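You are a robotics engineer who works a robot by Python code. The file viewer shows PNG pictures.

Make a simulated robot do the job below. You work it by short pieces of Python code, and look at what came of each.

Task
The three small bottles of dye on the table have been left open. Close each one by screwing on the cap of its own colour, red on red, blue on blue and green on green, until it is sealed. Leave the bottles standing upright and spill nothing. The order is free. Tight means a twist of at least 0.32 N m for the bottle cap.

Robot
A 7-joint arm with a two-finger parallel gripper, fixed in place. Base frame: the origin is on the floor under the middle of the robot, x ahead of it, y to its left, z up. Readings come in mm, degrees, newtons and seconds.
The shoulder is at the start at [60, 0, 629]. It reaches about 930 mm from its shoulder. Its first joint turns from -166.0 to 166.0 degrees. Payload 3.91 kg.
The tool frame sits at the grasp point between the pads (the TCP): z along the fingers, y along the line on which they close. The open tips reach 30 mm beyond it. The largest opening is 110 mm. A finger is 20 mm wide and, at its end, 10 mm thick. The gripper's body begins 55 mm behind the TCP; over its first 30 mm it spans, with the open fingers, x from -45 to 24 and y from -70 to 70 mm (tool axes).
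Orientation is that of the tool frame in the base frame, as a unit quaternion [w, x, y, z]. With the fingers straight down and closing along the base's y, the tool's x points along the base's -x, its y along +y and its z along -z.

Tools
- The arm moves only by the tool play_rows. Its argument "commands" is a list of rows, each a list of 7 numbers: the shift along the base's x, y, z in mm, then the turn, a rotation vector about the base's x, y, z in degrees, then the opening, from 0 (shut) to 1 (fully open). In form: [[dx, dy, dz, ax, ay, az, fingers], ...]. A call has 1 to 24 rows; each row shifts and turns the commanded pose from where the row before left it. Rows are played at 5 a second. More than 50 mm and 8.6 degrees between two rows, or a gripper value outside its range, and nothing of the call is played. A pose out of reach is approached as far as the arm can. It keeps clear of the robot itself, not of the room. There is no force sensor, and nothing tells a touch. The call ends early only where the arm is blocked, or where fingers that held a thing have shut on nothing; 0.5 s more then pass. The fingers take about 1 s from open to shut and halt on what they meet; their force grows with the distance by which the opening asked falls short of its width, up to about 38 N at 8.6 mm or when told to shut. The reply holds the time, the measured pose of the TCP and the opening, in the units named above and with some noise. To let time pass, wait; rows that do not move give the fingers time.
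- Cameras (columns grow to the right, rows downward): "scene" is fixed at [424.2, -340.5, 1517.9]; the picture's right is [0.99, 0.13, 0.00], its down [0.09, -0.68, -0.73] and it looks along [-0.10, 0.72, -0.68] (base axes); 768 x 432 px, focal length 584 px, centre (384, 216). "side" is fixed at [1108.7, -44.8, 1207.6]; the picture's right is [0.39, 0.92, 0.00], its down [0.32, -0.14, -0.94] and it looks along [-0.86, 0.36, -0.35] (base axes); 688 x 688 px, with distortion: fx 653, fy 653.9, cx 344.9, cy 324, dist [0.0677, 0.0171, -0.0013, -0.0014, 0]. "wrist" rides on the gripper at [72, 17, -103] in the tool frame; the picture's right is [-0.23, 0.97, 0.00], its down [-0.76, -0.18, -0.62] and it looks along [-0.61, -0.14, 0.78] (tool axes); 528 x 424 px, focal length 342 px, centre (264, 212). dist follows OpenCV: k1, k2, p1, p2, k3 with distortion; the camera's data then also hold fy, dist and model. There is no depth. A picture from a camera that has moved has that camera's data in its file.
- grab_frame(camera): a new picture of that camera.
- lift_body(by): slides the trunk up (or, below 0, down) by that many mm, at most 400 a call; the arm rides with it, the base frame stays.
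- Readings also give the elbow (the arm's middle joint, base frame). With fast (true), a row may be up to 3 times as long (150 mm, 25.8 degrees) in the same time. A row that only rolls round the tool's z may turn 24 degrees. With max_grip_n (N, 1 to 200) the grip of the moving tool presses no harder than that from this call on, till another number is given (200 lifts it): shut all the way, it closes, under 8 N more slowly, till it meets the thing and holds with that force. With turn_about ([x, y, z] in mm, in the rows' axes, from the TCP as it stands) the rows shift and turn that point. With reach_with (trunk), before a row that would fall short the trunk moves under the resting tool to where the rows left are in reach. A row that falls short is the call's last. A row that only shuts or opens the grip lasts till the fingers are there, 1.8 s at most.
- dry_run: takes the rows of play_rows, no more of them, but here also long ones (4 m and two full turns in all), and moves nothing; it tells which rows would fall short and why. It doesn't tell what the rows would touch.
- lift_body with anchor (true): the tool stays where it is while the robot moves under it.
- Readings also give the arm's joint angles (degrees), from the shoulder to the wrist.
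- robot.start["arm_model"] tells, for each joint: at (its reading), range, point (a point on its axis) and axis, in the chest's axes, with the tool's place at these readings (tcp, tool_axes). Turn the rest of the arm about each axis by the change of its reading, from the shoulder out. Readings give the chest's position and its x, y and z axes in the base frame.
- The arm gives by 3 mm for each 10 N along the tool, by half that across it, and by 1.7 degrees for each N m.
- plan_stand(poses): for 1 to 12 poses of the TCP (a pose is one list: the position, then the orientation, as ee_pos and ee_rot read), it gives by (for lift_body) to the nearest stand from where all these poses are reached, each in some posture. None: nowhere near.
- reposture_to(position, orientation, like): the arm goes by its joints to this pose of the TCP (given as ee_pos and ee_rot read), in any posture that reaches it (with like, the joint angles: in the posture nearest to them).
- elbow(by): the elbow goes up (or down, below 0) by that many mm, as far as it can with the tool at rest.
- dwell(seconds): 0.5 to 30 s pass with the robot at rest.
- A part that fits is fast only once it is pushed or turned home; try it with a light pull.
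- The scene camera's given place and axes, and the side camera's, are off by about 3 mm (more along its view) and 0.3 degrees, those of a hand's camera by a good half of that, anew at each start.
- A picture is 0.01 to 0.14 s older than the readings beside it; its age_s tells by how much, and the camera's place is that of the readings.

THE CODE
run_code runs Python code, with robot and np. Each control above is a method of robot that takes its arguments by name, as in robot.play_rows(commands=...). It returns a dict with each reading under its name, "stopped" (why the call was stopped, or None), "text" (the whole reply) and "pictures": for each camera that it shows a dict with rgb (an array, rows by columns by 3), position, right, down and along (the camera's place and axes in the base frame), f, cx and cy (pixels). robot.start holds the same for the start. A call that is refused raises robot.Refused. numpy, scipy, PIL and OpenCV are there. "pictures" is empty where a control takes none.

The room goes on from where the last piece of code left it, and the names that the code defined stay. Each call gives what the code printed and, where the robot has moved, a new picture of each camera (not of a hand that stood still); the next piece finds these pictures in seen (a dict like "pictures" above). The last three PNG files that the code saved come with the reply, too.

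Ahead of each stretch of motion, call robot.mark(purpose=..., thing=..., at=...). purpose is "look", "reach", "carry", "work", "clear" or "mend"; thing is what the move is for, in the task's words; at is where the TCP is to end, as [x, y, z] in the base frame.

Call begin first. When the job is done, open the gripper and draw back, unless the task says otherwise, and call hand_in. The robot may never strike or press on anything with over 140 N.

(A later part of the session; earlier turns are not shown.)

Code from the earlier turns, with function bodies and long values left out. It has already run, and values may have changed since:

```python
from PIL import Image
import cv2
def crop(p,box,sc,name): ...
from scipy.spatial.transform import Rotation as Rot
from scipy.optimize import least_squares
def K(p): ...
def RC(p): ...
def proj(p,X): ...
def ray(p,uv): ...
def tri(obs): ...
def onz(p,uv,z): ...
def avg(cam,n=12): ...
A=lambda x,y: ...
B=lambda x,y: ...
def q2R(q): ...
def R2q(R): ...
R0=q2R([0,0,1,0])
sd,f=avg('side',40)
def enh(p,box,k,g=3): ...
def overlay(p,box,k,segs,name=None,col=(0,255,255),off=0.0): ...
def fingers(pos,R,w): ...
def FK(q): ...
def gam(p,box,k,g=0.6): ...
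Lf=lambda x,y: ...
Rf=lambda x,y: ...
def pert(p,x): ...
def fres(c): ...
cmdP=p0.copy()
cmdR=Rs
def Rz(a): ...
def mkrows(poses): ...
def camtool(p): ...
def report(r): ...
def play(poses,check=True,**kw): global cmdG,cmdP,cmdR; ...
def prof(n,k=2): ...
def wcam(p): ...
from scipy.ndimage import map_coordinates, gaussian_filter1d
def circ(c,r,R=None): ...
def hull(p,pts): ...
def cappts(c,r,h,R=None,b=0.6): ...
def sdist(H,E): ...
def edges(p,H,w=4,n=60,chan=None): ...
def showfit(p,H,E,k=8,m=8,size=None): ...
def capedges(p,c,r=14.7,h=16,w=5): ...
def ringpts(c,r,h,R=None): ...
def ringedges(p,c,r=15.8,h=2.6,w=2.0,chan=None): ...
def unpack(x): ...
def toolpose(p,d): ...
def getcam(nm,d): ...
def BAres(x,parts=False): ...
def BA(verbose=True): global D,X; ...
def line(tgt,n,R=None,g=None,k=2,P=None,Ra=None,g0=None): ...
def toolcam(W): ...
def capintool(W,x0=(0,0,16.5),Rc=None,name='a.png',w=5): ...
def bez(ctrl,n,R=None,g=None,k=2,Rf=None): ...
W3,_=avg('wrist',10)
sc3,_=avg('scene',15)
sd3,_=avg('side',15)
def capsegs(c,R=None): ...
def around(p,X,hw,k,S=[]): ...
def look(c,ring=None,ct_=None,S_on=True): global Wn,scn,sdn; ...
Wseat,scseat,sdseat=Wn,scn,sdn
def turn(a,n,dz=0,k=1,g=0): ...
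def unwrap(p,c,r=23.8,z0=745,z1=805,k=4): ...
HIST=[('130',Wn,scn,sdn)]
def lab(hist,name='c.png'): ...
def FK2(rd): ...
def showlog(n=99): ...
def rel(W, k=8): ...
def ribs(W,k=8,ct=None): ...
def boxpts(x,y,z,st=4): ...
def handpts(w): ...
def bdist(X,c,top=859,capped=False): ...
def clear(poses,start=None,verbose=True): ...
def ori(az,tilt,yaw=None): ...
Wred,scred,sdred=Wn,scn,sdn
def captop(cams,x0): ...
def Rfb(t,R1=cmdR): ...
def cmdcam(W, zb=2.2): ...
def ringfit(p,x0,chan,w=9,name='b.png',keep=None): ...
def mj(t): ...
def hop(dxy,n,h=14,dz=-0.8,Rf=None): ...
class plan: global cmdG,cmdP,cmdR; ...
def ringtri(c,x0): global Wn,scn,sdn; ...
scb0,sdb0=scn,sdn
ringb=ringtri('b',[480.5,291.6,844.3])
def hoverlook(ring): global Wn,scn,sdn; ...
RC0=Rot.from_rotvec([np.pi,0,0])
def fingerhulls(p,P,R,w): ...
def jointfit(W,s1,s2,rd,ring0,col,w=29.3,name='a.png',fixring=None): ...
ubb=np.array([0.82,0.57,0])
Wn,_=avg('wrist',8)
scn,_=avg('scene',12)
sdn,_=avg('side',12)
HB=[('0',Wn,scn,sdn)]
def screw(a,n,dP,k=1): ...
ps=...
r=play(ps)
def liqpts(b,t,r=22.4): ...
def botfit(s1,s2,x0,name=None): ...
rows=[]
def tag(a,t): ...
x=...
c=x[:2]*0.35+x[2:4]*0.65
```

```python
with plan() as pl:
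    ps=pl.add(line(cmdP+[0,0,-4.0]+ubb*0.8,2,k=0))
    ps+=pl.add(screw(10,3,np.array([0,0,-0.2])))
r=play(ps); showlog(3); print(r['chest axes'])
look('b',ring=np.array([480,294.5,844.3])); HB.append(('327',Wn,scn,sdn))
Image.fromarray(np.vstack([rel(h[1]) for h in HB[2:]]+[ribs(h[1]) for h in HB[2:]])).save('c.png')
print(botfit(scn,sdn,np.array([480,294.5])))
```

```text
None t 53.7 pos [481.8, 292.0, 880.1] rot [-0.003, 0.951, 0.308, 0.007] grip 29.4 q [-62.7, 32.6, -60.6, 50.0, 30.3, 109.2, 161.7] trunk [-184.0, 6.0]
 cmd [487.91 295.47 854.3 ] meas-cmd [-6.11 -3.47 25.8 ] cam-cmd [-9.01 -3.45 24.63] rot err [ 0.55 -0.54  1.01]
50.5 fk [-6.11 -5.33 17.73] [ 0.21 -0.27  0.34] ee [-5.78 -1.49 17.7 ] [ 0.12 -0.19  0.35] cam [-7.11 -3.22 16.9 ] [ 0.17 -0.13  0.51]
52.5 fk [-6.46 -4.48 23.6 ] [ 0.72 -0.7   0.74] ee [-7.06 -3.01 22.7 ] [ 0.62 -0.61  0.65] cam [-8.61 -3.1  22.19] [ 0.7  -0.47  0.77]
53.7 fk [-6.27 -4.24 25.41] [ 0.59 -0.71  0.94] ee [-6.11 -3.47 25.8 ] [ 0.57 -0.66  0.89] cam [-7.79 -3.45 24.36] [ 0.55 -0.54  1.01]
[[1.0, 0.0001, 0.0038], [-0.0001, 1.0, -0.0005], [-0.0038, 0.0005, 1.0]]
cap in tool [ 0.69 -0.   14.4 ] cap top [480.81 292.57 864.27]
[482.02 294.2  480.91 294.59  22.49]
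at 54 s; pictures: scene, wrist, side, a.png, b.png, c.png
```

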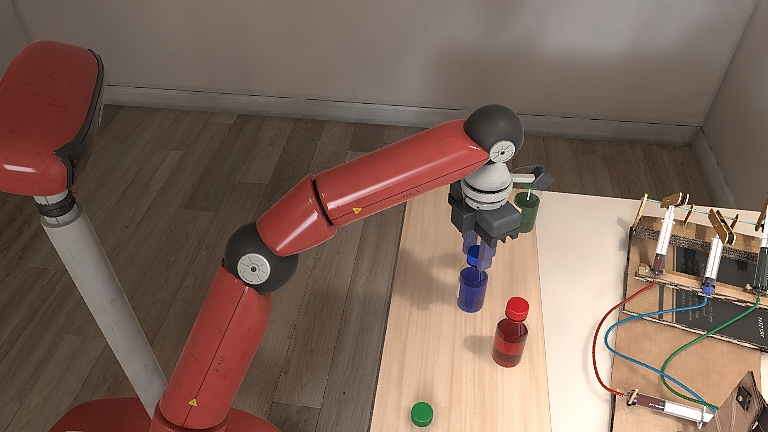

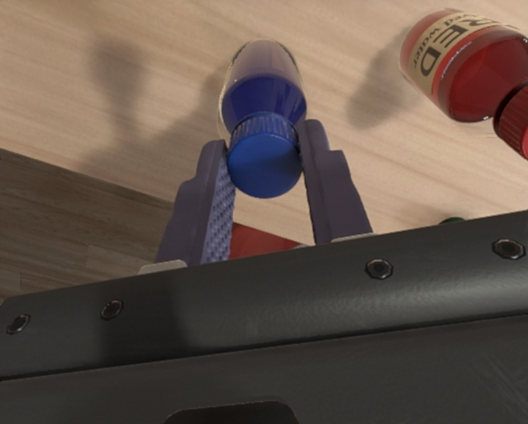

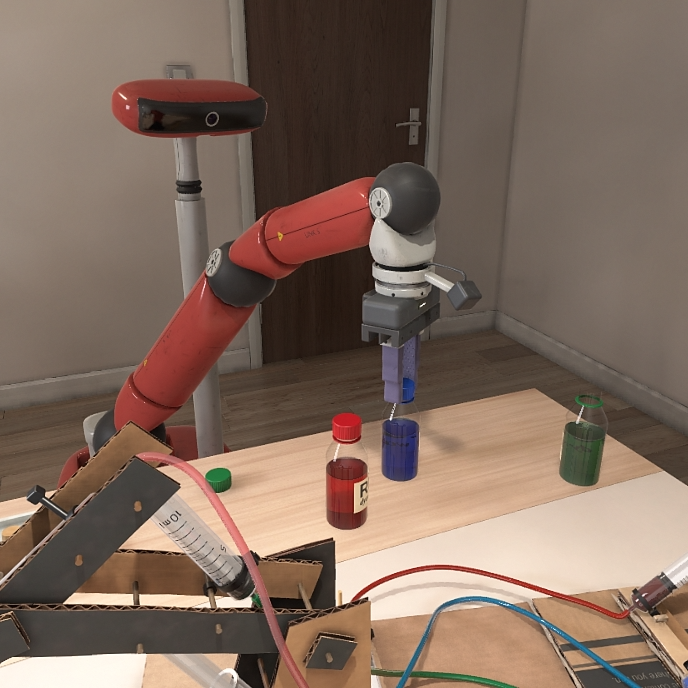

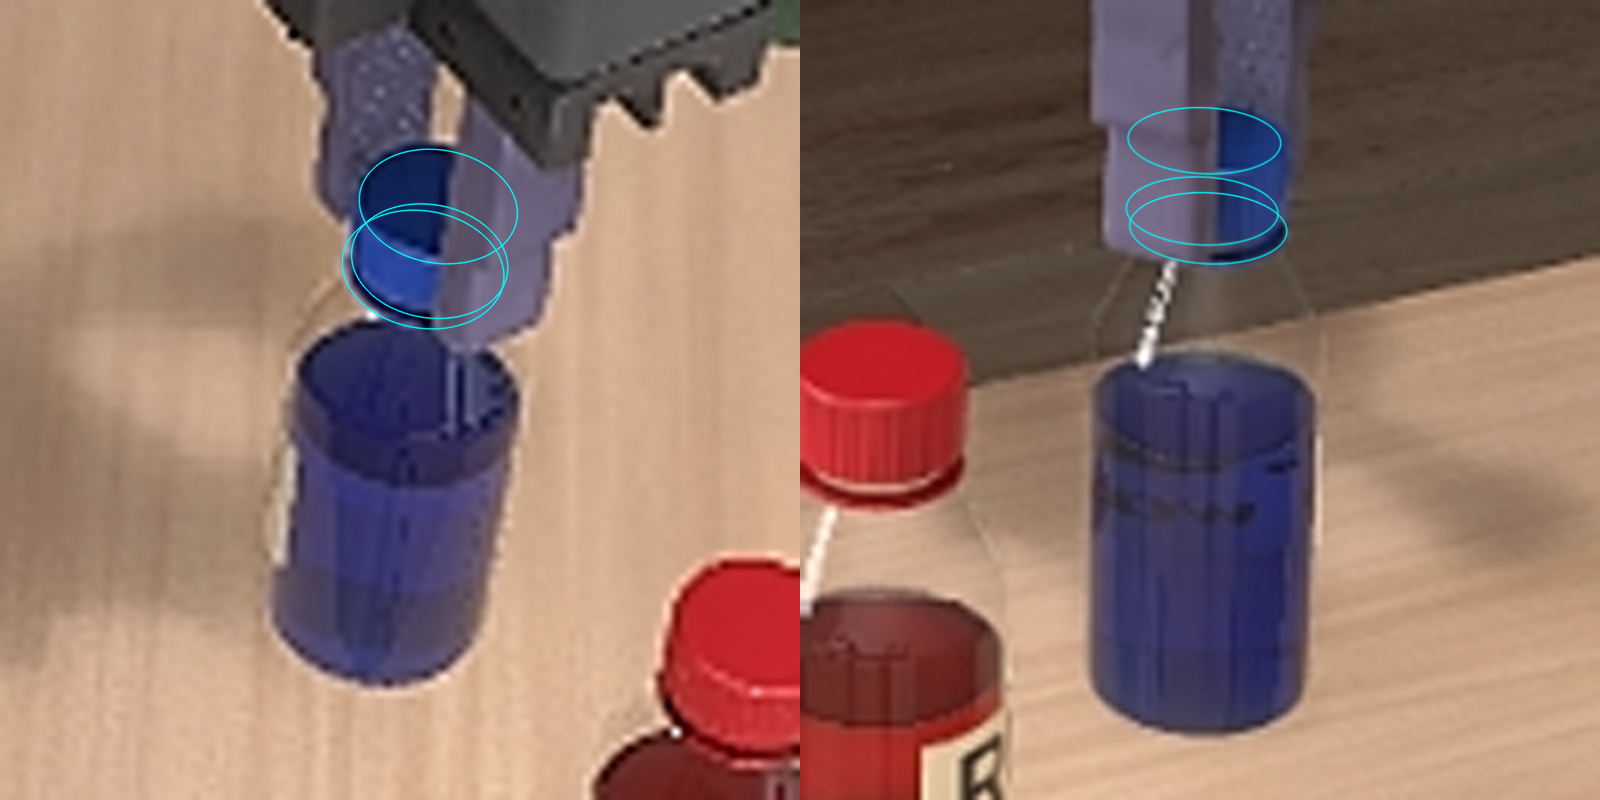

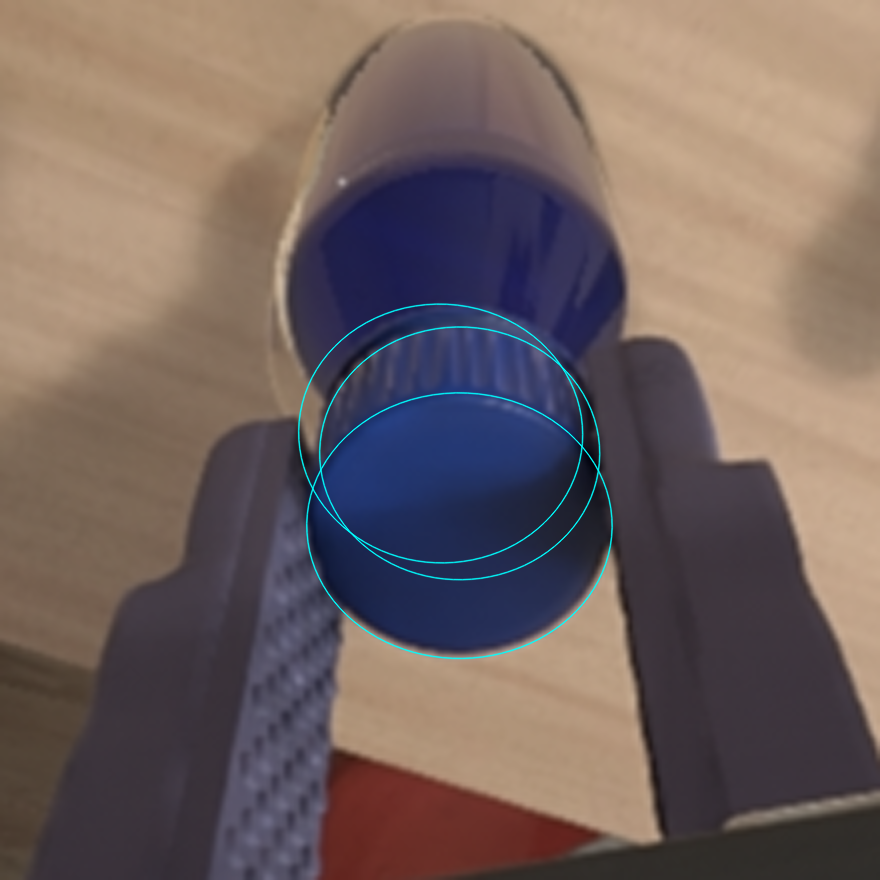

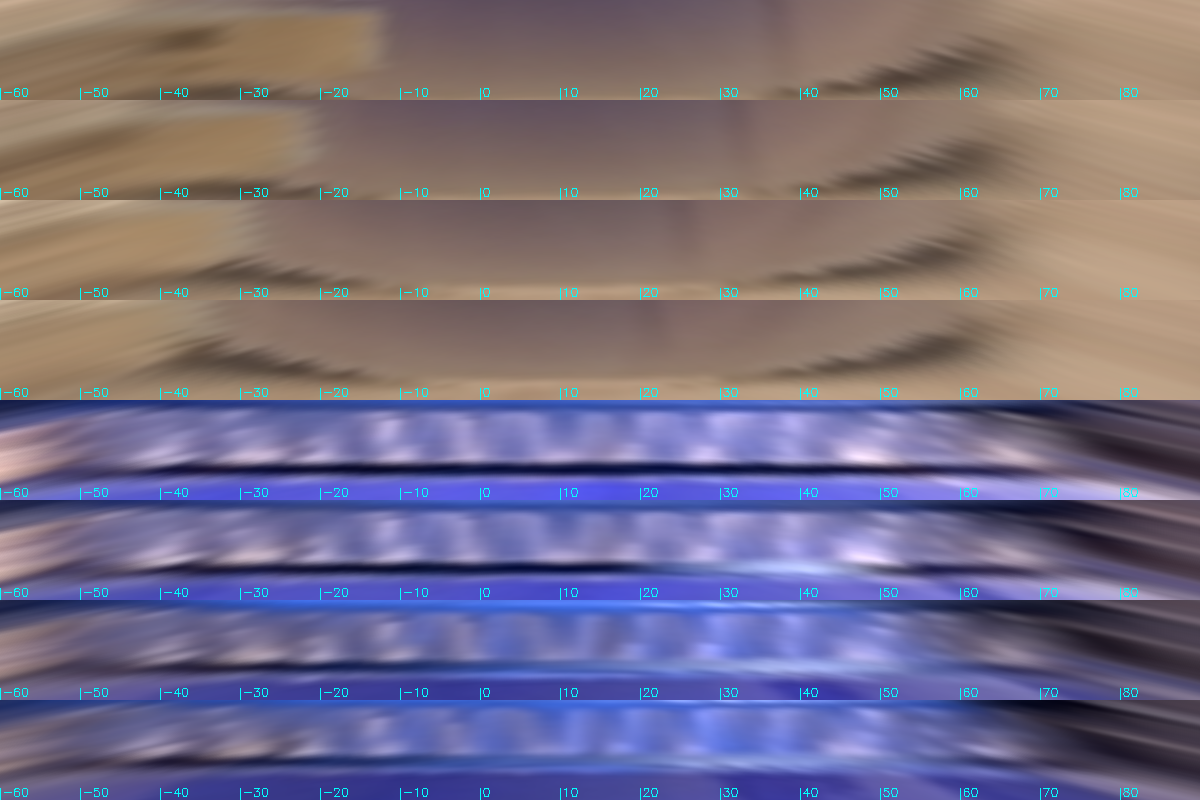

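```python
r=play([(cmdP,Rz(0.7)*cmdR,0),(cmdP,Rz(1.4)*cmdR,0)]); showlog(3); print(r['chest axes'])
Wn,_=avg('wrist',8); scn,_=avg('scene',12); sdn,_=avg('side',12); HB.append(('relax',Wn,scn,sdn))
def ribphase(W):
    ct=capintool(W,name=None); p=toolcam(W); az=np.arange(-25,50,0.25); zz=ct[2]+np.linspace(3,13,20); r_=15.0
    X=np.concatenate([np.c_[ct[0]+r_*np.cos(np.radians(az)),ct[1]+r_*np.sin(np.radians(az)),np.full(len(az),z)] for z in zz])
    uv=proj(p,X)-0.5; v=map_coordinates(W['f32'][...,1],[uv[:,1],uv[:,0]],order=3).reshape(len(zz),-1).mean(0)
    v=(v/gaussian_filter1d(v,30)-1)*np.hanning(len(v)); c=(v*np.exp(2j*np.pi*az/9)).sum()
    return round(np.angle(c)/2/np.pi*9,2),round(abs(c),1),ct
for h in HB: print('blue',h[0],ribphase(h[1]))
for h in [('0',Wseat)]+HIST: print('red',h[0],ribphase(h[1]))
Image.fromarray(np.vstack([rel(h[1]) for h in HB[4:]]+[ribs(h[1]) for h in HB[4:]])).save('c.png')
```

```text
None t 54.5 pos [482.1, 291.6, 879.9] rot [-0.004, 0.95, 0.312, 0.008] grip 29.3 q [-62.6, 32.5, -60.5, 50.1, 30.3, 109.1, 161.2] trunk [-184.0, 6.0]
 cmd [487.91 295.47 854.3 ] meas-cmd [-5.81 -3.87 25.6 ] cam-cmd [-7.98 -2.92 25.72] rot err [ 0.8  -0.52  0.11]
52.5 fk [-6.46 -4.48 23.6 ] [ 0.72 -0.7   0.74] ee [-7.06 -3.01 22.7 ] [ 0.62 -0.61  0.65] cam [-8.61 -3.1  22.19] [ 0.7  -0.47  0.77]
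53.7 fk [-6.27 -4.24 25.41] [ 0.59 -0.71  0.94] ee [-6.11 -3.47 25.8 ] [ 0.57 -0.66  0.89] cam [-7.79 -3.45 24.36] [ 0.55 -0.54  1.01]
54.5 fk [-5.95 -5.57 26.33] [ 0.73 -0.73 -0.03] ee [-5.81 -3.87 25.6 ] [ 0.72 -0.73 -0.04] cam [-6.77 -2.9  25.46] [ 0.8  -0.52  0.11]
[[1.0, 0.0, 0.004], [0.0, 1.0, -0.0004], [-0.004, 0.0004, 1.0]]
blue 0 (np.float64(2.05), np.float64(1.4), array([ 0.96, -0.03, 16.4 ]))
blue 240 (np.float64(-1.15), np.float64(3.2), array([ 1.2 ,  0.13, 15.97]))
blue 285 (np.float64(-0.79), np.float64(2.3), array([ 1.01, -0.02, 16.07]))
blue 297 (np.float64(-0.94), np.float64(1.8), array([ 0.98, -0.04, 16.  ]))
blue 317 (np.float64(2.5), np.float64(1.4), array([ 0.77, -0.05, 15.97]))
blue 327 (np.float64(1.39), np.float64(1.7), array([ 0.69, -0.  , 14.4 ]))
blue relax (np.float64(1.37), np.float64(1.4), array([ 0.79,  0.02, 14.05]))
red 0 (np.float64(2.53), np.float64(2.4), array([ 0.69, -0.03, 16.48]))
red 130 (np.float64(1.31), np.float64(6.7), array([ 0.59, -0.08, 16.69]))
red 240 (np.float64(1.48), np.float64(3.7), array([ 0.82,  0.12, 16.25]))
red 300 (np.float64(1.99), np.float64(3.6), array([ 0.74,  0.01, 16.42]))
red 315 (np.float64(2.4), np.float64(1.6), array([ 0.54, -0.02, 16.57]))
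red 326 (np.float64(3.29), np.float64(0.9), array([ 0.42, -0.04, 16.09]))
at 55 s; pictures: scene, wrist, side, c.png
```

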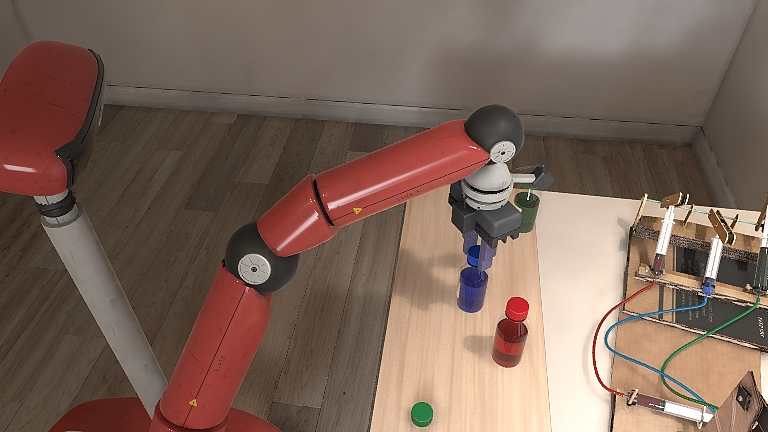

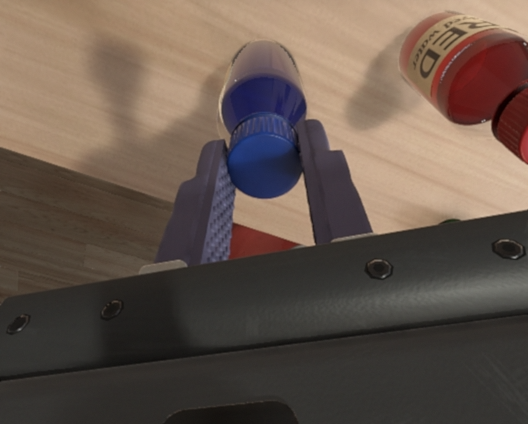

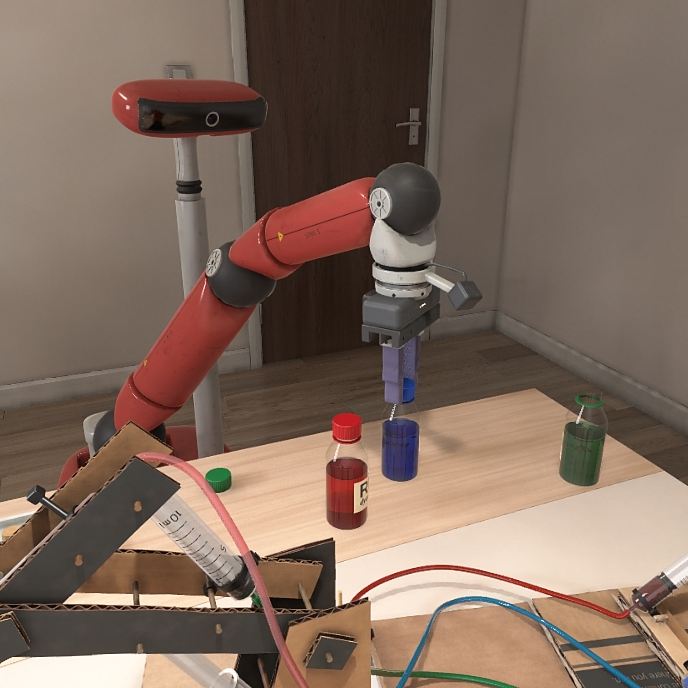

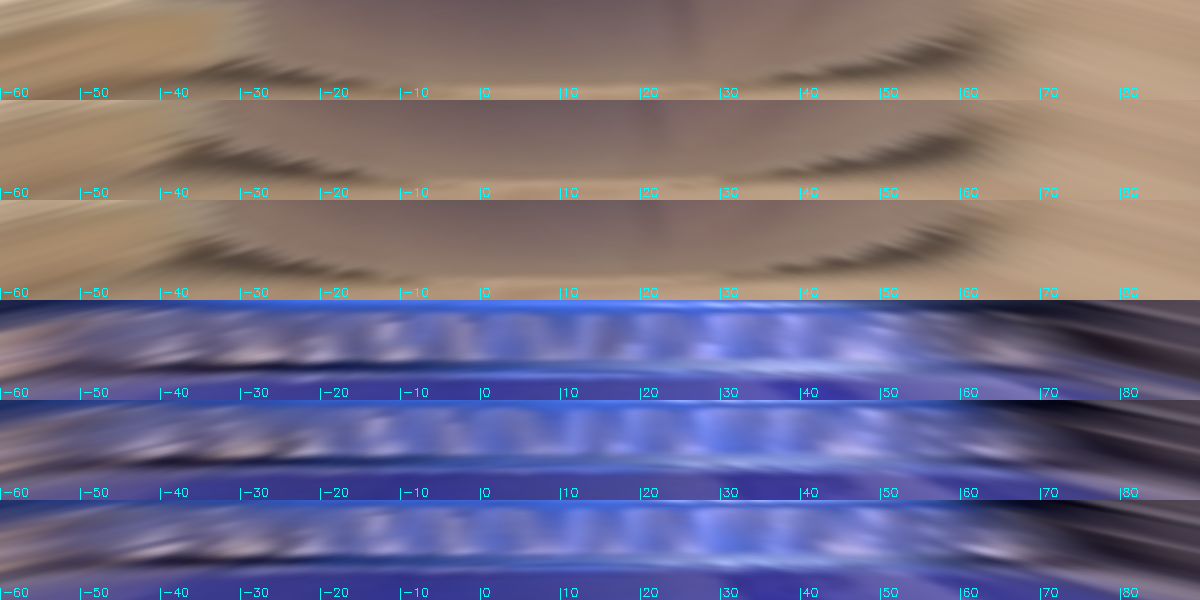

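```python
def dif(a,b,box,k,g=6):
    d=(a['f32']-b['f32'])[box[1]:box[3],box[0]:box[2]]
    return cv2.resize(np.clip(128+g*d,0,255).astype(np.uint8),None,fx=k,fy=k,interpolation=cv2.INTER_CUBIC)
bx=(205,25,325,205)
Image.fromarray(np.hstack([overlay(HB[5][1],bx,4,[]),dif(HB[6][1],HB[5][1],bx,4),dif(HB[4][1],HB[5][1],bx,4,3)])).save('a.png')
bx=(375,370,425,485)
Image.fromarray(np.hstack([overlay(HB[4][3],bx,7,[]),overlay(HB[5][3],bx,7,[]),overlay(HB[6][3],bx,7,[]),dif(HB[6][3],HB[5][3],bx,7),dif(HB[4][3],HB[5][3],bx,7,3)])).save('b.png')
```

```text
at 55 s; pictures: a.png, b.png
```

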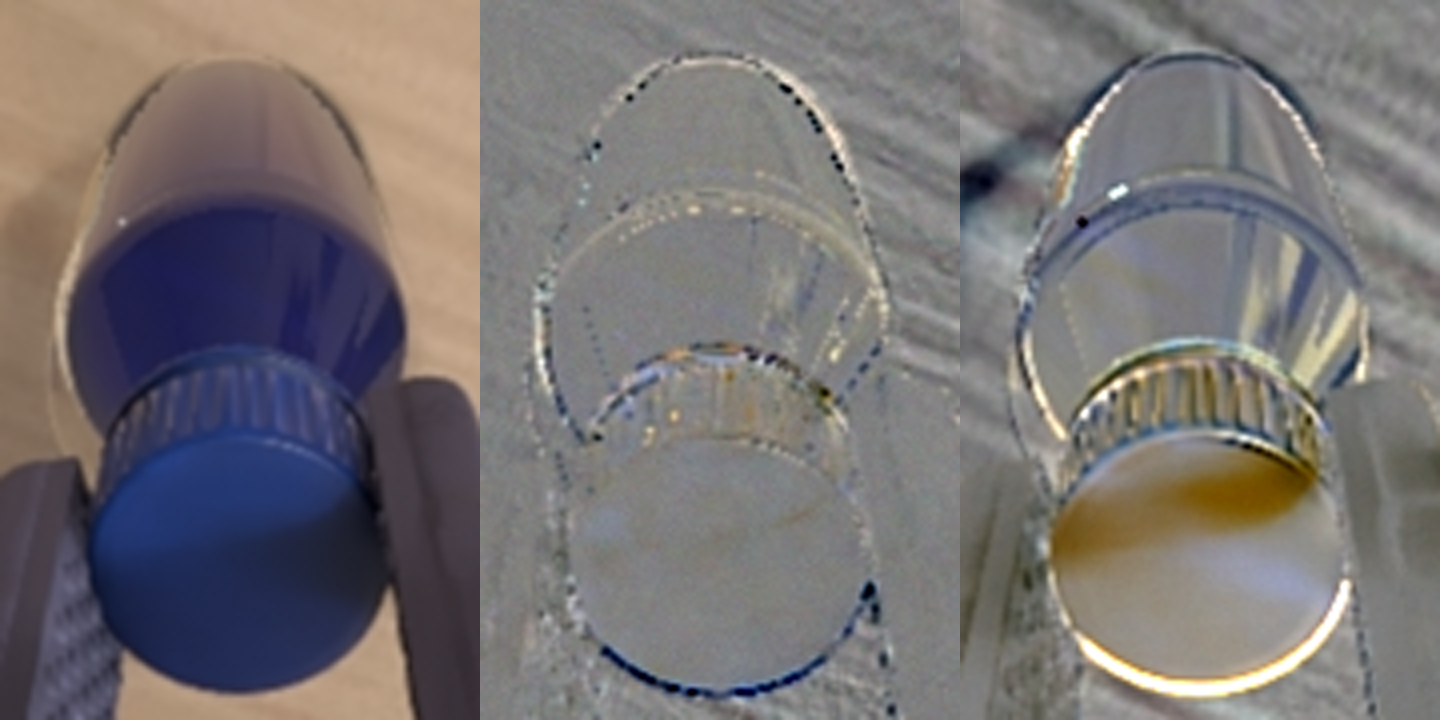

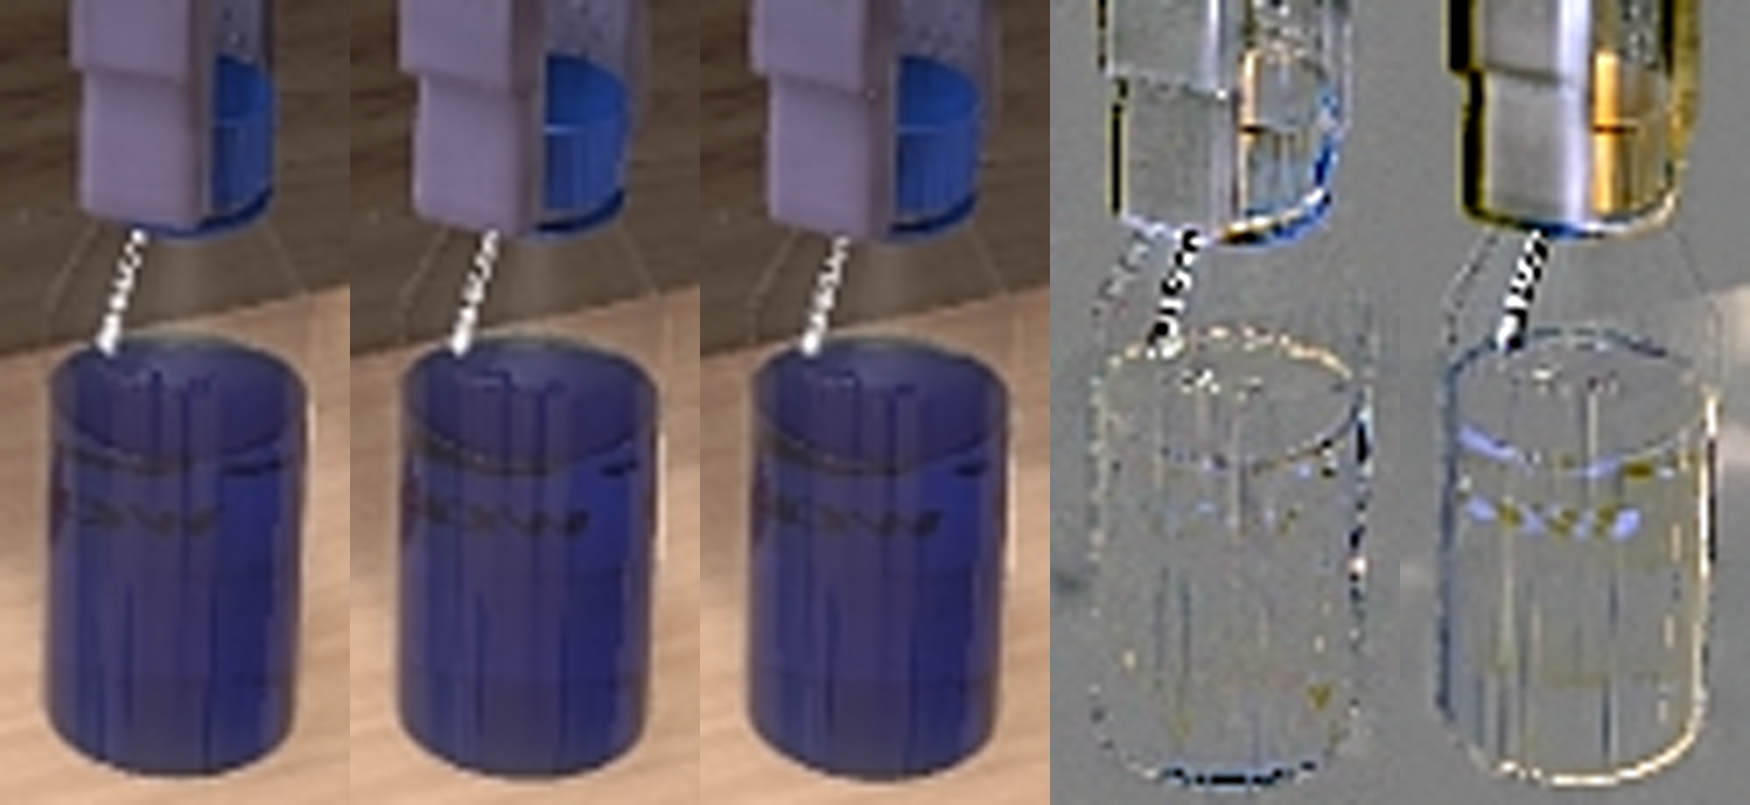

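```python
def reg(a,b,box,ch=2,x0=(0,0)):
    yy,xx=np.mgrid[box[1]:box[3],box[0]:box[2]].astype(float)
    A_=cv2.GaussianBlur(a['f32'][...,ch],(0,0),0.7); B_=cv2.GaussianBlur(b['f32'][...,ch],(0,0),0.7)
    o=least_squares(lambda x:(map_coordinates(B_,[yy+x[1],xx+x[0]],order=3)-A_[box[1]:box[3],box[0]:box[2]]-x[2]).ravel(),[x0[0]+0.01,x0[1]+0.01,0],diff_step=None,loss='soft_l1')
    return o.x,np.sqrt(np.mean(o.fun**2))
print('text 317->327',reg(HB[4][3],HB[5][3],(390,441,409,448),x0=(2.5,0)),'left',reg(HB[4][3],HB[5][3],(379,452,385,470),0),'right',reg(HB[4][3],HB[5][3],(415,458,421,472),0))
print('text 327->relax',reg(HB[5][3],HB[6][3],(392,441,411,448)),'left',reg(HB[5][3],HB[6][3],(379,452,385,470),0),'right',reg(HB[5][3],HB[6][3],(415,458,421,472),0))
# true turn of the hand, from the table as the wrist camera sees it
def handturn(Wa,Wb):
    pa=getcam(Wa,D); yy,xx=np.mgrid[5:200:2,5:520:2]; m=((xx<190)&(yy<135))|((xx>335)&(xx<390)&(yy<140))|((xx>380)&(yy>165))
    uv=np.c_[xx[m],yy[m]]+0.5; d=np.c_[(uv-[264,212])/pa['f'],np.ones(len(uv))]@RC(pa); X=pa['position']+d*((739.5-pa['position'][2])/d[:,2])[:,None]
    hp=lambda W:(lambda g:cv2.GaussianBlur(g,(0,0),1)/cv2.GaussianBlur(g,(0,0),4))(W['f32'].mean(2))
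    A_,B_=hp(Wa),hp(Wb); va=A_[yy[m],xx[m]]
    def f(x):
        u=proj(pert(pa,np.r_[x[0],0,0,0,0,x[1]]),X)-0.5; return (map_coordinates(B_,[u[:,1],u[:,0]],order=1,mode='nearest')-va)*300
    return least_squares(f,[0.01,0.01],loss='soft_l1',diff_step=None).x
print(handturn(HB[5][1],HB[6][1]))
```

```text
text 317->327 (array([3.18, 0.4 , 2.6 ]), np.float64(4.62515123764635)) left (array([ 0.29, -0.07, -0.82]), np.float64(1.2849248149243357)) right (array([0.3 , 0.08, 1.06]), np.float64(2.5223443057409938))
text 327->relax (array([0.18, 0.06, 0.01]), np.float64(1.010712991944469)) left (array([ 0.01,  0.03, -0.15]), np.float64(0.8857478318721332)) right (array([-0.01,  0.06, -0.54]), np.float64(0.8546216599548048))
[0.23 0.43]
at 55 s; pictures: none, as the robot has not moved
```

```python
a,b=HIST[-1][3],sdred
print('R',reg(a,b,(352,483,365,510),1),'left',reg(a,b,(324,490,330,515),1))
a,b=HIST[-2][3],HIST[-1][3]
print('R 315->326',reg(a,b,(353,483,365,510),1,x0=(-1,0)),'left',reg(a,b,(323,490,330,515),1,x0=(1,0)))
r=play([(cmdP,Rz(-a)*cmdR,0) for a in (2,4.5,6.5)]); showlog(1); print(r['chest axes'])
Wn,_=avg('wrist',8); scn,_=avg('scene',12); sdn,_=avg('side',12); HB.append(('332',Wn,scn,sdn))
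r=robot.dwell(seconds=0.6); report(r); showlog(1); print(r['chest axes'])
Wn,_=avg('wrist',8); scn,_=avg('scene',12); sdn,_=avg('side',12); HB.append(('332d',Wn,scn,sdn))
for i in (6,7):
    print(HB[i+1][0],'text',reg(HB[i][3],HB[i+1][3],(392,441,411,448),x0=(2 if i==6 else 0,0)),'left',reg(HB[i][3],HB[i+1][3],(379,452,385,470),0),ribphase(HB[i+1][1]))
print(handturn(HB[7][1],HB[8][1]))
Image.fromarray(np.vstack([rel(h[1]) for h in HB[4:]]+[ribs(h[1]) for h in HB[4:]])).save('c.png')
```

```text
R (array([-0.27, -0.22,  2.68]), np.float64(6.2897433970632175)) left (array([ 0.32,  3.23, -1.61]), np.float64(6.736155574031007))
R 315->326 (array([-1.02,  1.65,  5.09]), np.float64(15.23596915043379)) left (array([ 1.18, -0.32,  0.44]), np.float64(3.0048761166259847))
None t 55.5 pos [481.3, 293.4, 878.7] rot [-0.003, 0.964, 0.265, 0.01] grip 29.4 q [-63.2, 32.6, -61.6, 50.5, 30.7, 108.9, 166.7] trunk [-184.0, 6.0]
 cmd [487.91 295.47 854.3 ] meas-cmd [-6.61 -2.07 24.4 ] cam-cmd [-7.59 -3.06 24.35] rot err [ 0.73 -0.74  0.65]
55.5 fk [-5.53 -5.8  25.86] [ 0.73 -0.91  0.59] ee [-6.61 -2.07 24.4 ] [ 0.63 -1.02  0.84] cam [-6.38 -3.17 24.09] [ 0.73 -0.74  0.65]
[[1.0, 0.0, 0.0034], [0.0, 1.0, -0.0006], [-0.0034, 0.0006, 1.0]]
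None t 56.1 pos [481.4, 293.3, 878.7] rot [-0.004, 0.966, 0.26, 0.009] grip 29.3 q [-63.3, 32.6, -61.7, 50.5, 30.7, 108.9, 167.1] trunk [-184.0, 6.0]
 cmd [487.91 295.47 854.3 ] meas-cmd [-6.51 -2.17 24.4 ] cam-cmd [-9.39 -2.94 24.36] rot err [ 0.65 -0.76  0.29]
56.1 fk [-5.73 -5.58 26.09] [ 0.71 -0.95  0.2 ] ee [-6.51 -2.17 24.4 ] [ 0.71 -0.88  0.23] cam [-8.18 -3.06 24.1 ] [ 0.65 -0.76  0.29]
[[1.0, 0.0, 0.0034], [0.0, 1.0, -0.0006], [-0.0034, 0.0006, 1.0]]
332 text (array([-1.31,  0.08,  1.9 ]), np.float64(8.004509997307178)) left (array([0.28, 0.33, 0.9 ]), np.float64(1.7470086679627328)) (np.float64(0.68), np.float64(2.7), array([ 0.91,  0.05, 13.51]))
332d text (array([0.87, 0.01, 0.79]), np.float64(2.3889744756478506)) left (array([ 0.01,  0.22, -0.19]), np.float64(0.8472491503677206)) (np.float64(0.63), np.float64(2.8), array([ 0.89,  0.04, 13.54]))
[ 0.22 -0.38]
at 56 s; pictures: scene, wrist, side, c.png
```

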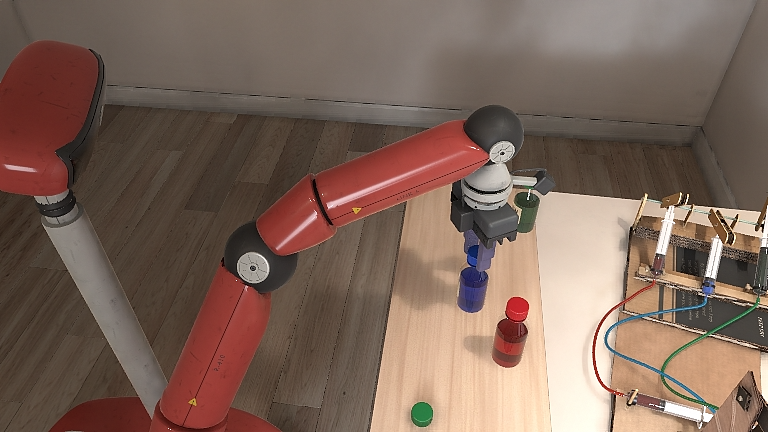

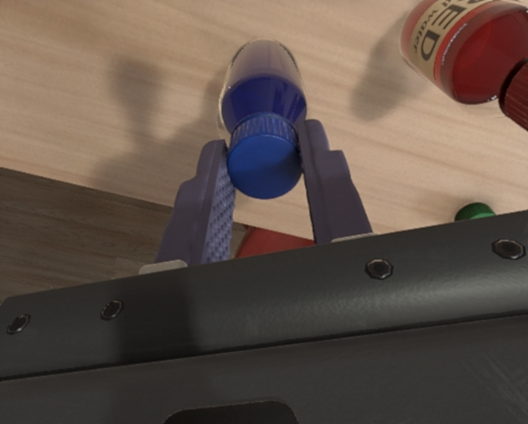

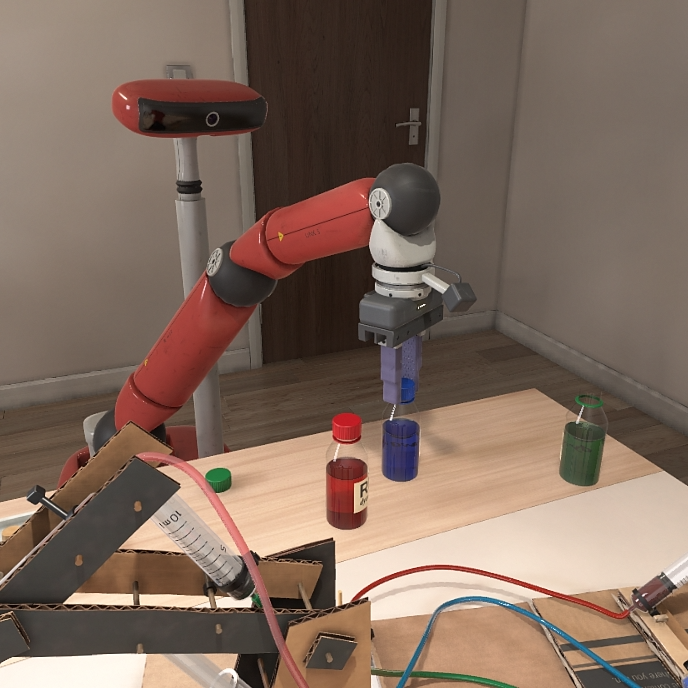

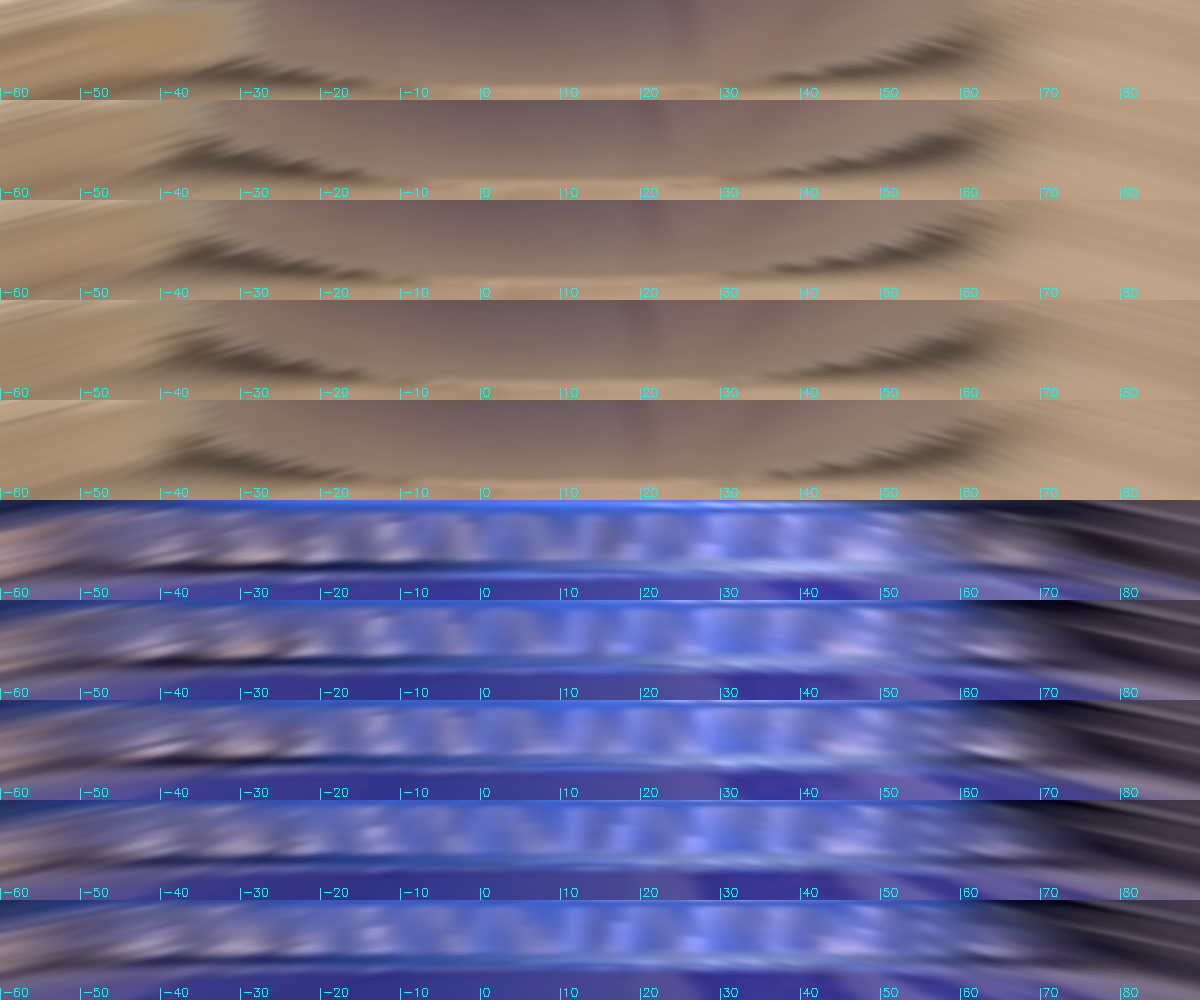

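```python
robot.mark(purpose='work',thing='blue cap',at=[482,295,894])
yaw=182-327+1.4-6.5
with plan() as pl:
    ps=pl.add(line([483,294,877],4,k=1)); P_=cmdP.copy()
    ps+=pl.add([(P_,cmdR,0.36)])
    zs=[3,9,15,19,20,20,20]; an=[3,11,19.5,28,36.5,44,48]; gs=[0.38,0.38,0.38,0.38,0.3,0.22,0.173]
    ps+=pl.add([(P_+[0,0,z],Rz(yaw+a)*R0,g) for z,a,g in zip(zs,an,gs)])
r=play(ps); yaw+=48; showlog(1); print(r['chest axes'])
Wn,_=avg('wrist',8); scn,_=avg('scene',12); sdn,_=avg('side',12); HB.append(('top',Wn,scn,sdn))
print(botfit(scn,sdn,np.array([481,294.5])))
def capunder(W,w,x0=(0,0,34),zfix=None,name='a.png'):
    p=toolcam(W); c=np.array(x0,float); FH=fingerhulls(p,np.zeros(3),Rot.identity(),w)
    for ww in (6,3,1.5):
        H=hull(p,cappts(c,D['cr'],D['ch'],RC0)); E=edges(p,H,ww,n=120); E=E[np.min([sdist(h,E) for h in FH],0)>3]
        c=least_squares(lambda x:np.r_[sdist(hull(p,cappts(x,D['cr'],D['ch'],RC0)),E),(x[2]-x0[2])*np.ones(20)*0.3],c,loss='cauchy',f_scale=0.4).x
    Image.fromarray(showfit(p,hull(p,cappts(c,D['cr'],D['ch'],RC0)),E,size=800,m=40)).save(name); return c
print(capunder(Wn,r['grip_width']))
cb=np.array([481,294.7,864.4])
Image.fromarray(np.hstack([around(pert(scn,D['sc']),cb,40,10,capsegs(cb)+fingers(cb+[0,0,34],cmdR,19)),around(pert(sdn,D['sd']),cb,40,10,capsegs(cb)+fingers(cb+[0,0,34],cmdR,19))])).save('b.png')
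```

```text
None t 59.0 pos [482.5, 293.1, 898.6] rot [0.002, 0.779, 0.627, -0.003] grip 19.5 q [-56.2, 31.6, -50.3, 42.4, 26.0, 113.7, 123.9] trunk [-184.0, 6.0]
 cmd [483. 294. 897.] meas-cmd [-0.5 -0.9  1.6] cam-cmd [-2.07 -2.33  2.43] rot err [-0.35  0.23 -0.14]
59.0 fk [-0.64 -1.08  2.49] [-0.16 -0.03 -0.2 ] ee [-0.5 -0.9  1.6] [-0.39  0.12 -0.24] cam [-1.17 -1.52  2.14] [-0.35  0.23 -0.14]
[[1.0, 0.0, -0.0019], [0.0, 1.0, -0.003], [0.0019, 0.003, 1.0]]
[482.41 294.51 481.72 295.29  22.59]
[ 1.09  0.24 33.32]
at 59 s; pictures: scene, wrist, side, a.png, b.png
```

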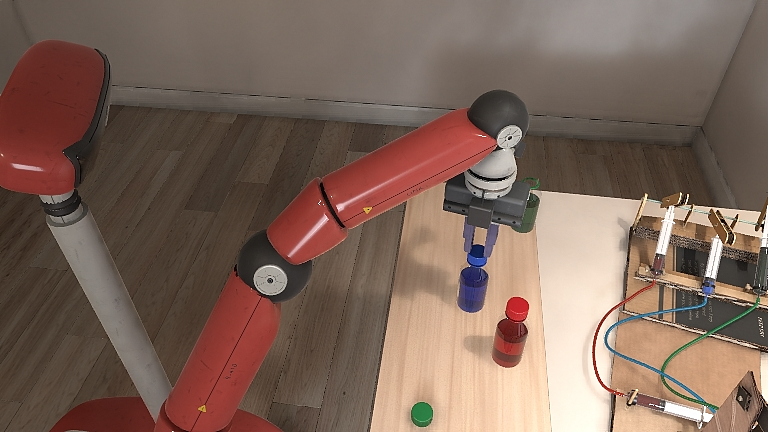

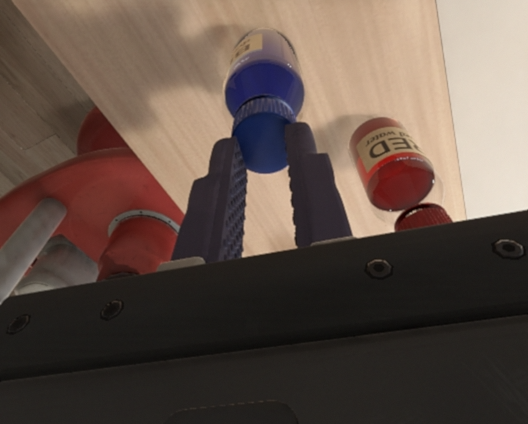

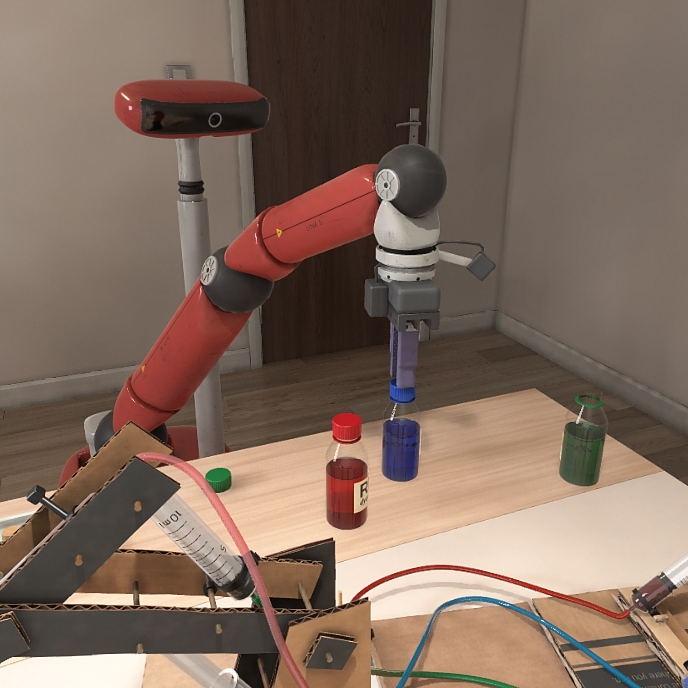

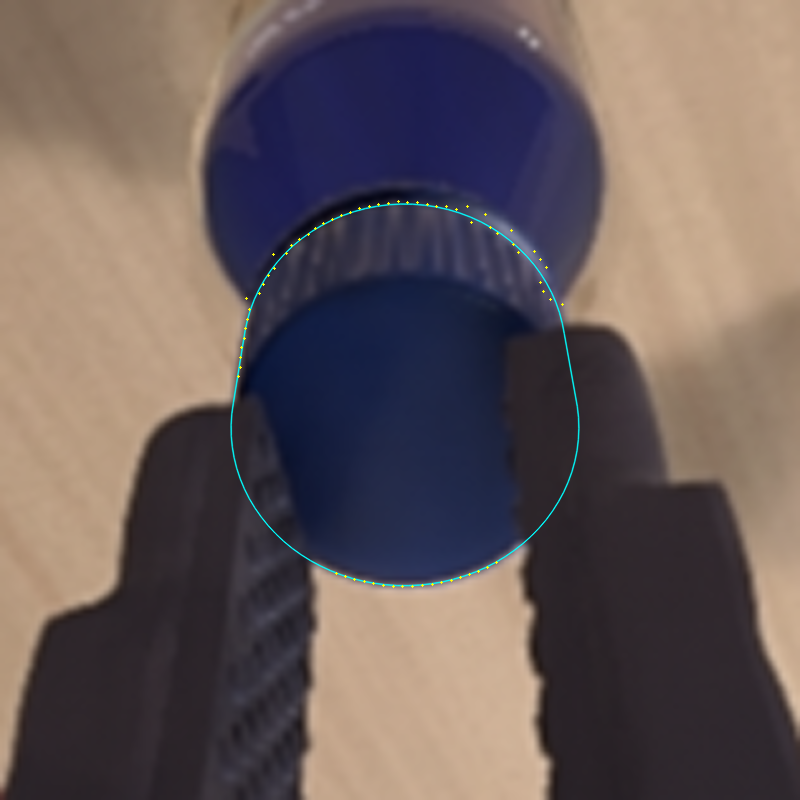

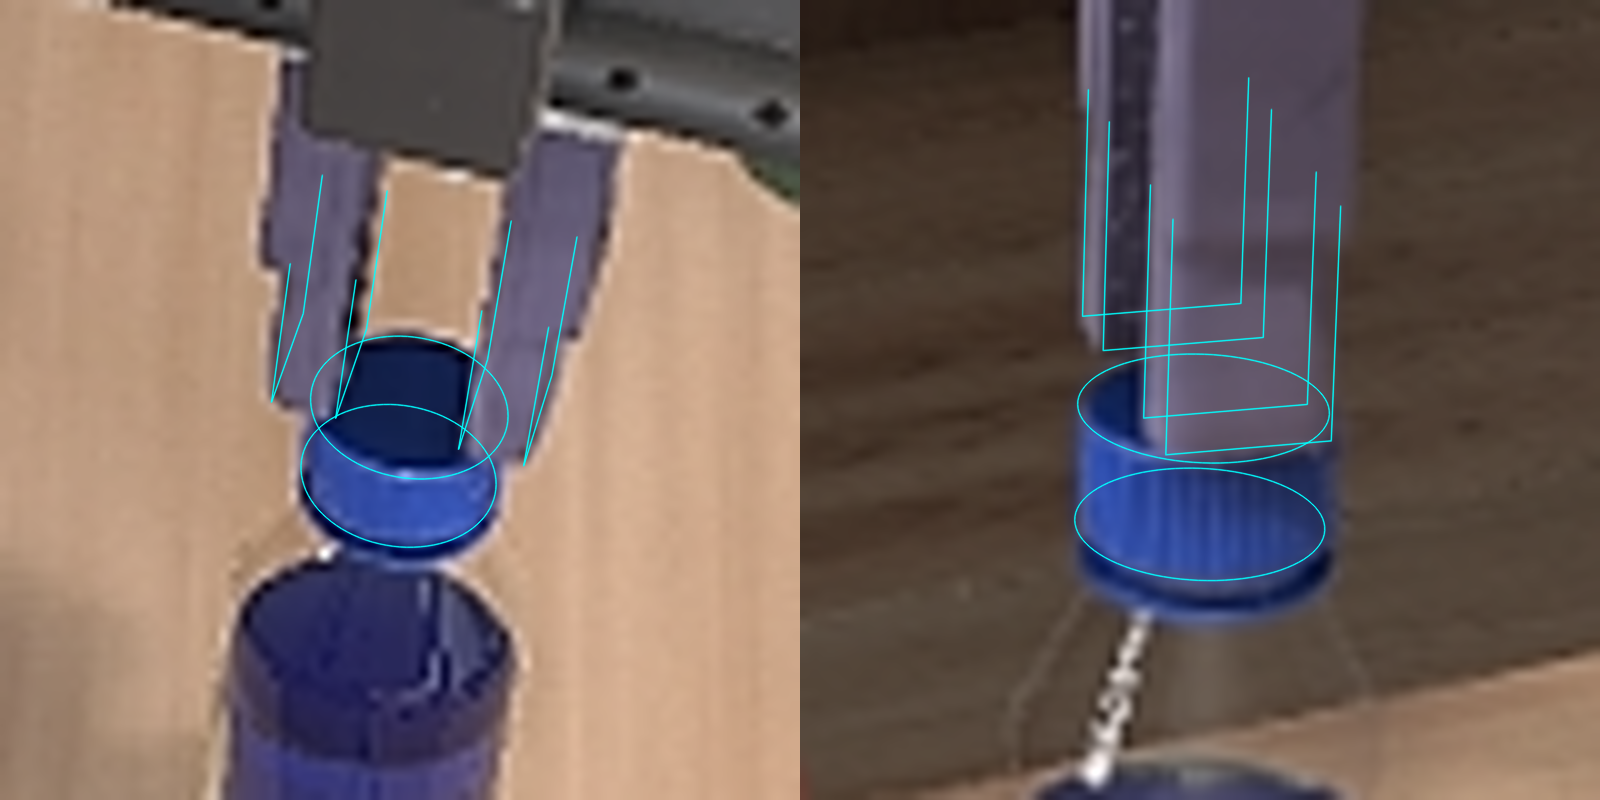

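```python
def presspose(C,d,yaw,g=0.173,kt=0.035,kl=0.225):
    u=np.r_[C[:2]-[60,0],0]; u/=np.linalg.norm(u); t=np.array([-u[1],u[0],0]); v=np.array([C[0],0.66*C[1],0])/520
    return (C+v*kl*d-[0,0,d],Rot.from_rotvec(t*np.radians(kt*d))*Rz(yaw)*R0,g)
Cb=cmdP+cmdR.apply([0.8,0.2,3.3])
ps=[(Cb+[0,0,1.5],cmdR,0.173)]+[presspose(Cb,d,yaw) for d in (0.5,4,9,14,18.5,22,22,22)]
r=play(ps); showlog(2); print(r['chest axes'])
def snap(H,nm):
    global Wn,scn,sdn
    Wn,_=avg('wrist',8); scn,_=avg('scene',12); sdn,_=avg('side',12); H.append((nm,Wn,scn,sdn))
def rel2(W,ct,k=8,r_=23.6,z=(58,118),gain=None):
    p=toolcam(W); az=np.radians(np.arange(-60,90,1/k)); zz=ct[2]+np.linspace(z[0],z[1],80)
    X=np.concatenate([np.c_[ct[0]+r_*np.cos(az),ct[1]+r_*np.sin(az),np.full(len(az),z)] for z in zz])
    uv=(proj(p,X)-0.5).reshape(len(zz),len(az),2).astype(np.float32)
    a=cv2.remap(W['f32'].astype(np.float32),uv[...,0],uv[...,1],cv2.INTER_CUBIC)
    a=np.clip(a/np.percentile(a[10:60,300:800],99)*220,0,255).astype(np.uint8)
    for d in range(-60,90,10):
        cv2.line(a,((d+60)*k,70),((d+60)*k,79),(0,255,255),1); cv2.putText(a,str(d),((d+60)*k+2,78),0,0.4,(0,255,255),1)
    return a
def topview(H,i0,c):
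    cts=[capunder(h[1],19.3,x0=(0.3,0,33.3 if h[0]=='top' else 30)) for h in H[i0:]]; print(np.array(cts))
    Image.fromarray(np.vstack([rel2(h[1],ct) for h,ct in zip(H[i0:],cts)]+[rel2(h[1],ct,r_=15,z=(0,18)) for h,ct in zip(H[i0:],cts)])).save('c.png')
    print('bottle',botfit(scn,sdn,np.array(c[:2])))
    c=np.array([c[0],c[1],815]); Image.fromarray(np.hstack([around(pert(scn,D['sc']),c,50,8),cv2.resize(around(pert(sdn,D['sd']),c,66,6),(800,800))])).save('b.png')
snap(HB,'p22'); topview(HB,9,cb)
```

```text
None t 60.8 pos [482.8, 292.5, 896.1] rot [-0.001, 0.779, 0.627, 0.007] grip 19.5 q [-56.4, 31.5, -50.1, 43.8, 26.0, 111.9, 123.7] trunk [-184.0, 6.0]
 cmd [487.96 296.59 871.7 ] meas-cmd [-5.16 -4.09 24.4 ] cam-cmd [-7.77 -5.17 23.52] rot err [ 0.83 -1.12 -0.16]
59.0 fk [-0.64 -1.08  2.49] [-0.16 -0.03 -0.2 ] ee [-0.5 -0.9  1.6] [-0.39  0.12 -0.24] cam [-1.17 -1.52  2.14] [-0.35  0.23 -0.14]
60.8 fk [-6.19 -5.33 24.99] [ 0.98 -1.31 -0.19] ee [-5.16 -4.09 24.4 ] [ 1.03 -1.18 -0.24] cam [-6.87 -4.36 23.25] [ 0.83 -1.12 -0.16]
[[1.0, 0.0001, 0.0027], [-0.0001, 1.0, -0.0006], [-0.0027, 0.0006, 1.0]]
[[ 1.26  0.34 32.96]
 [ 0.11 -0.79 30.06]]
bottle [482.62 294.2  481.37 294.82  22.54]
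at 61 s; pictures: scene, wrist, side, a.png, c.png, b.png
```

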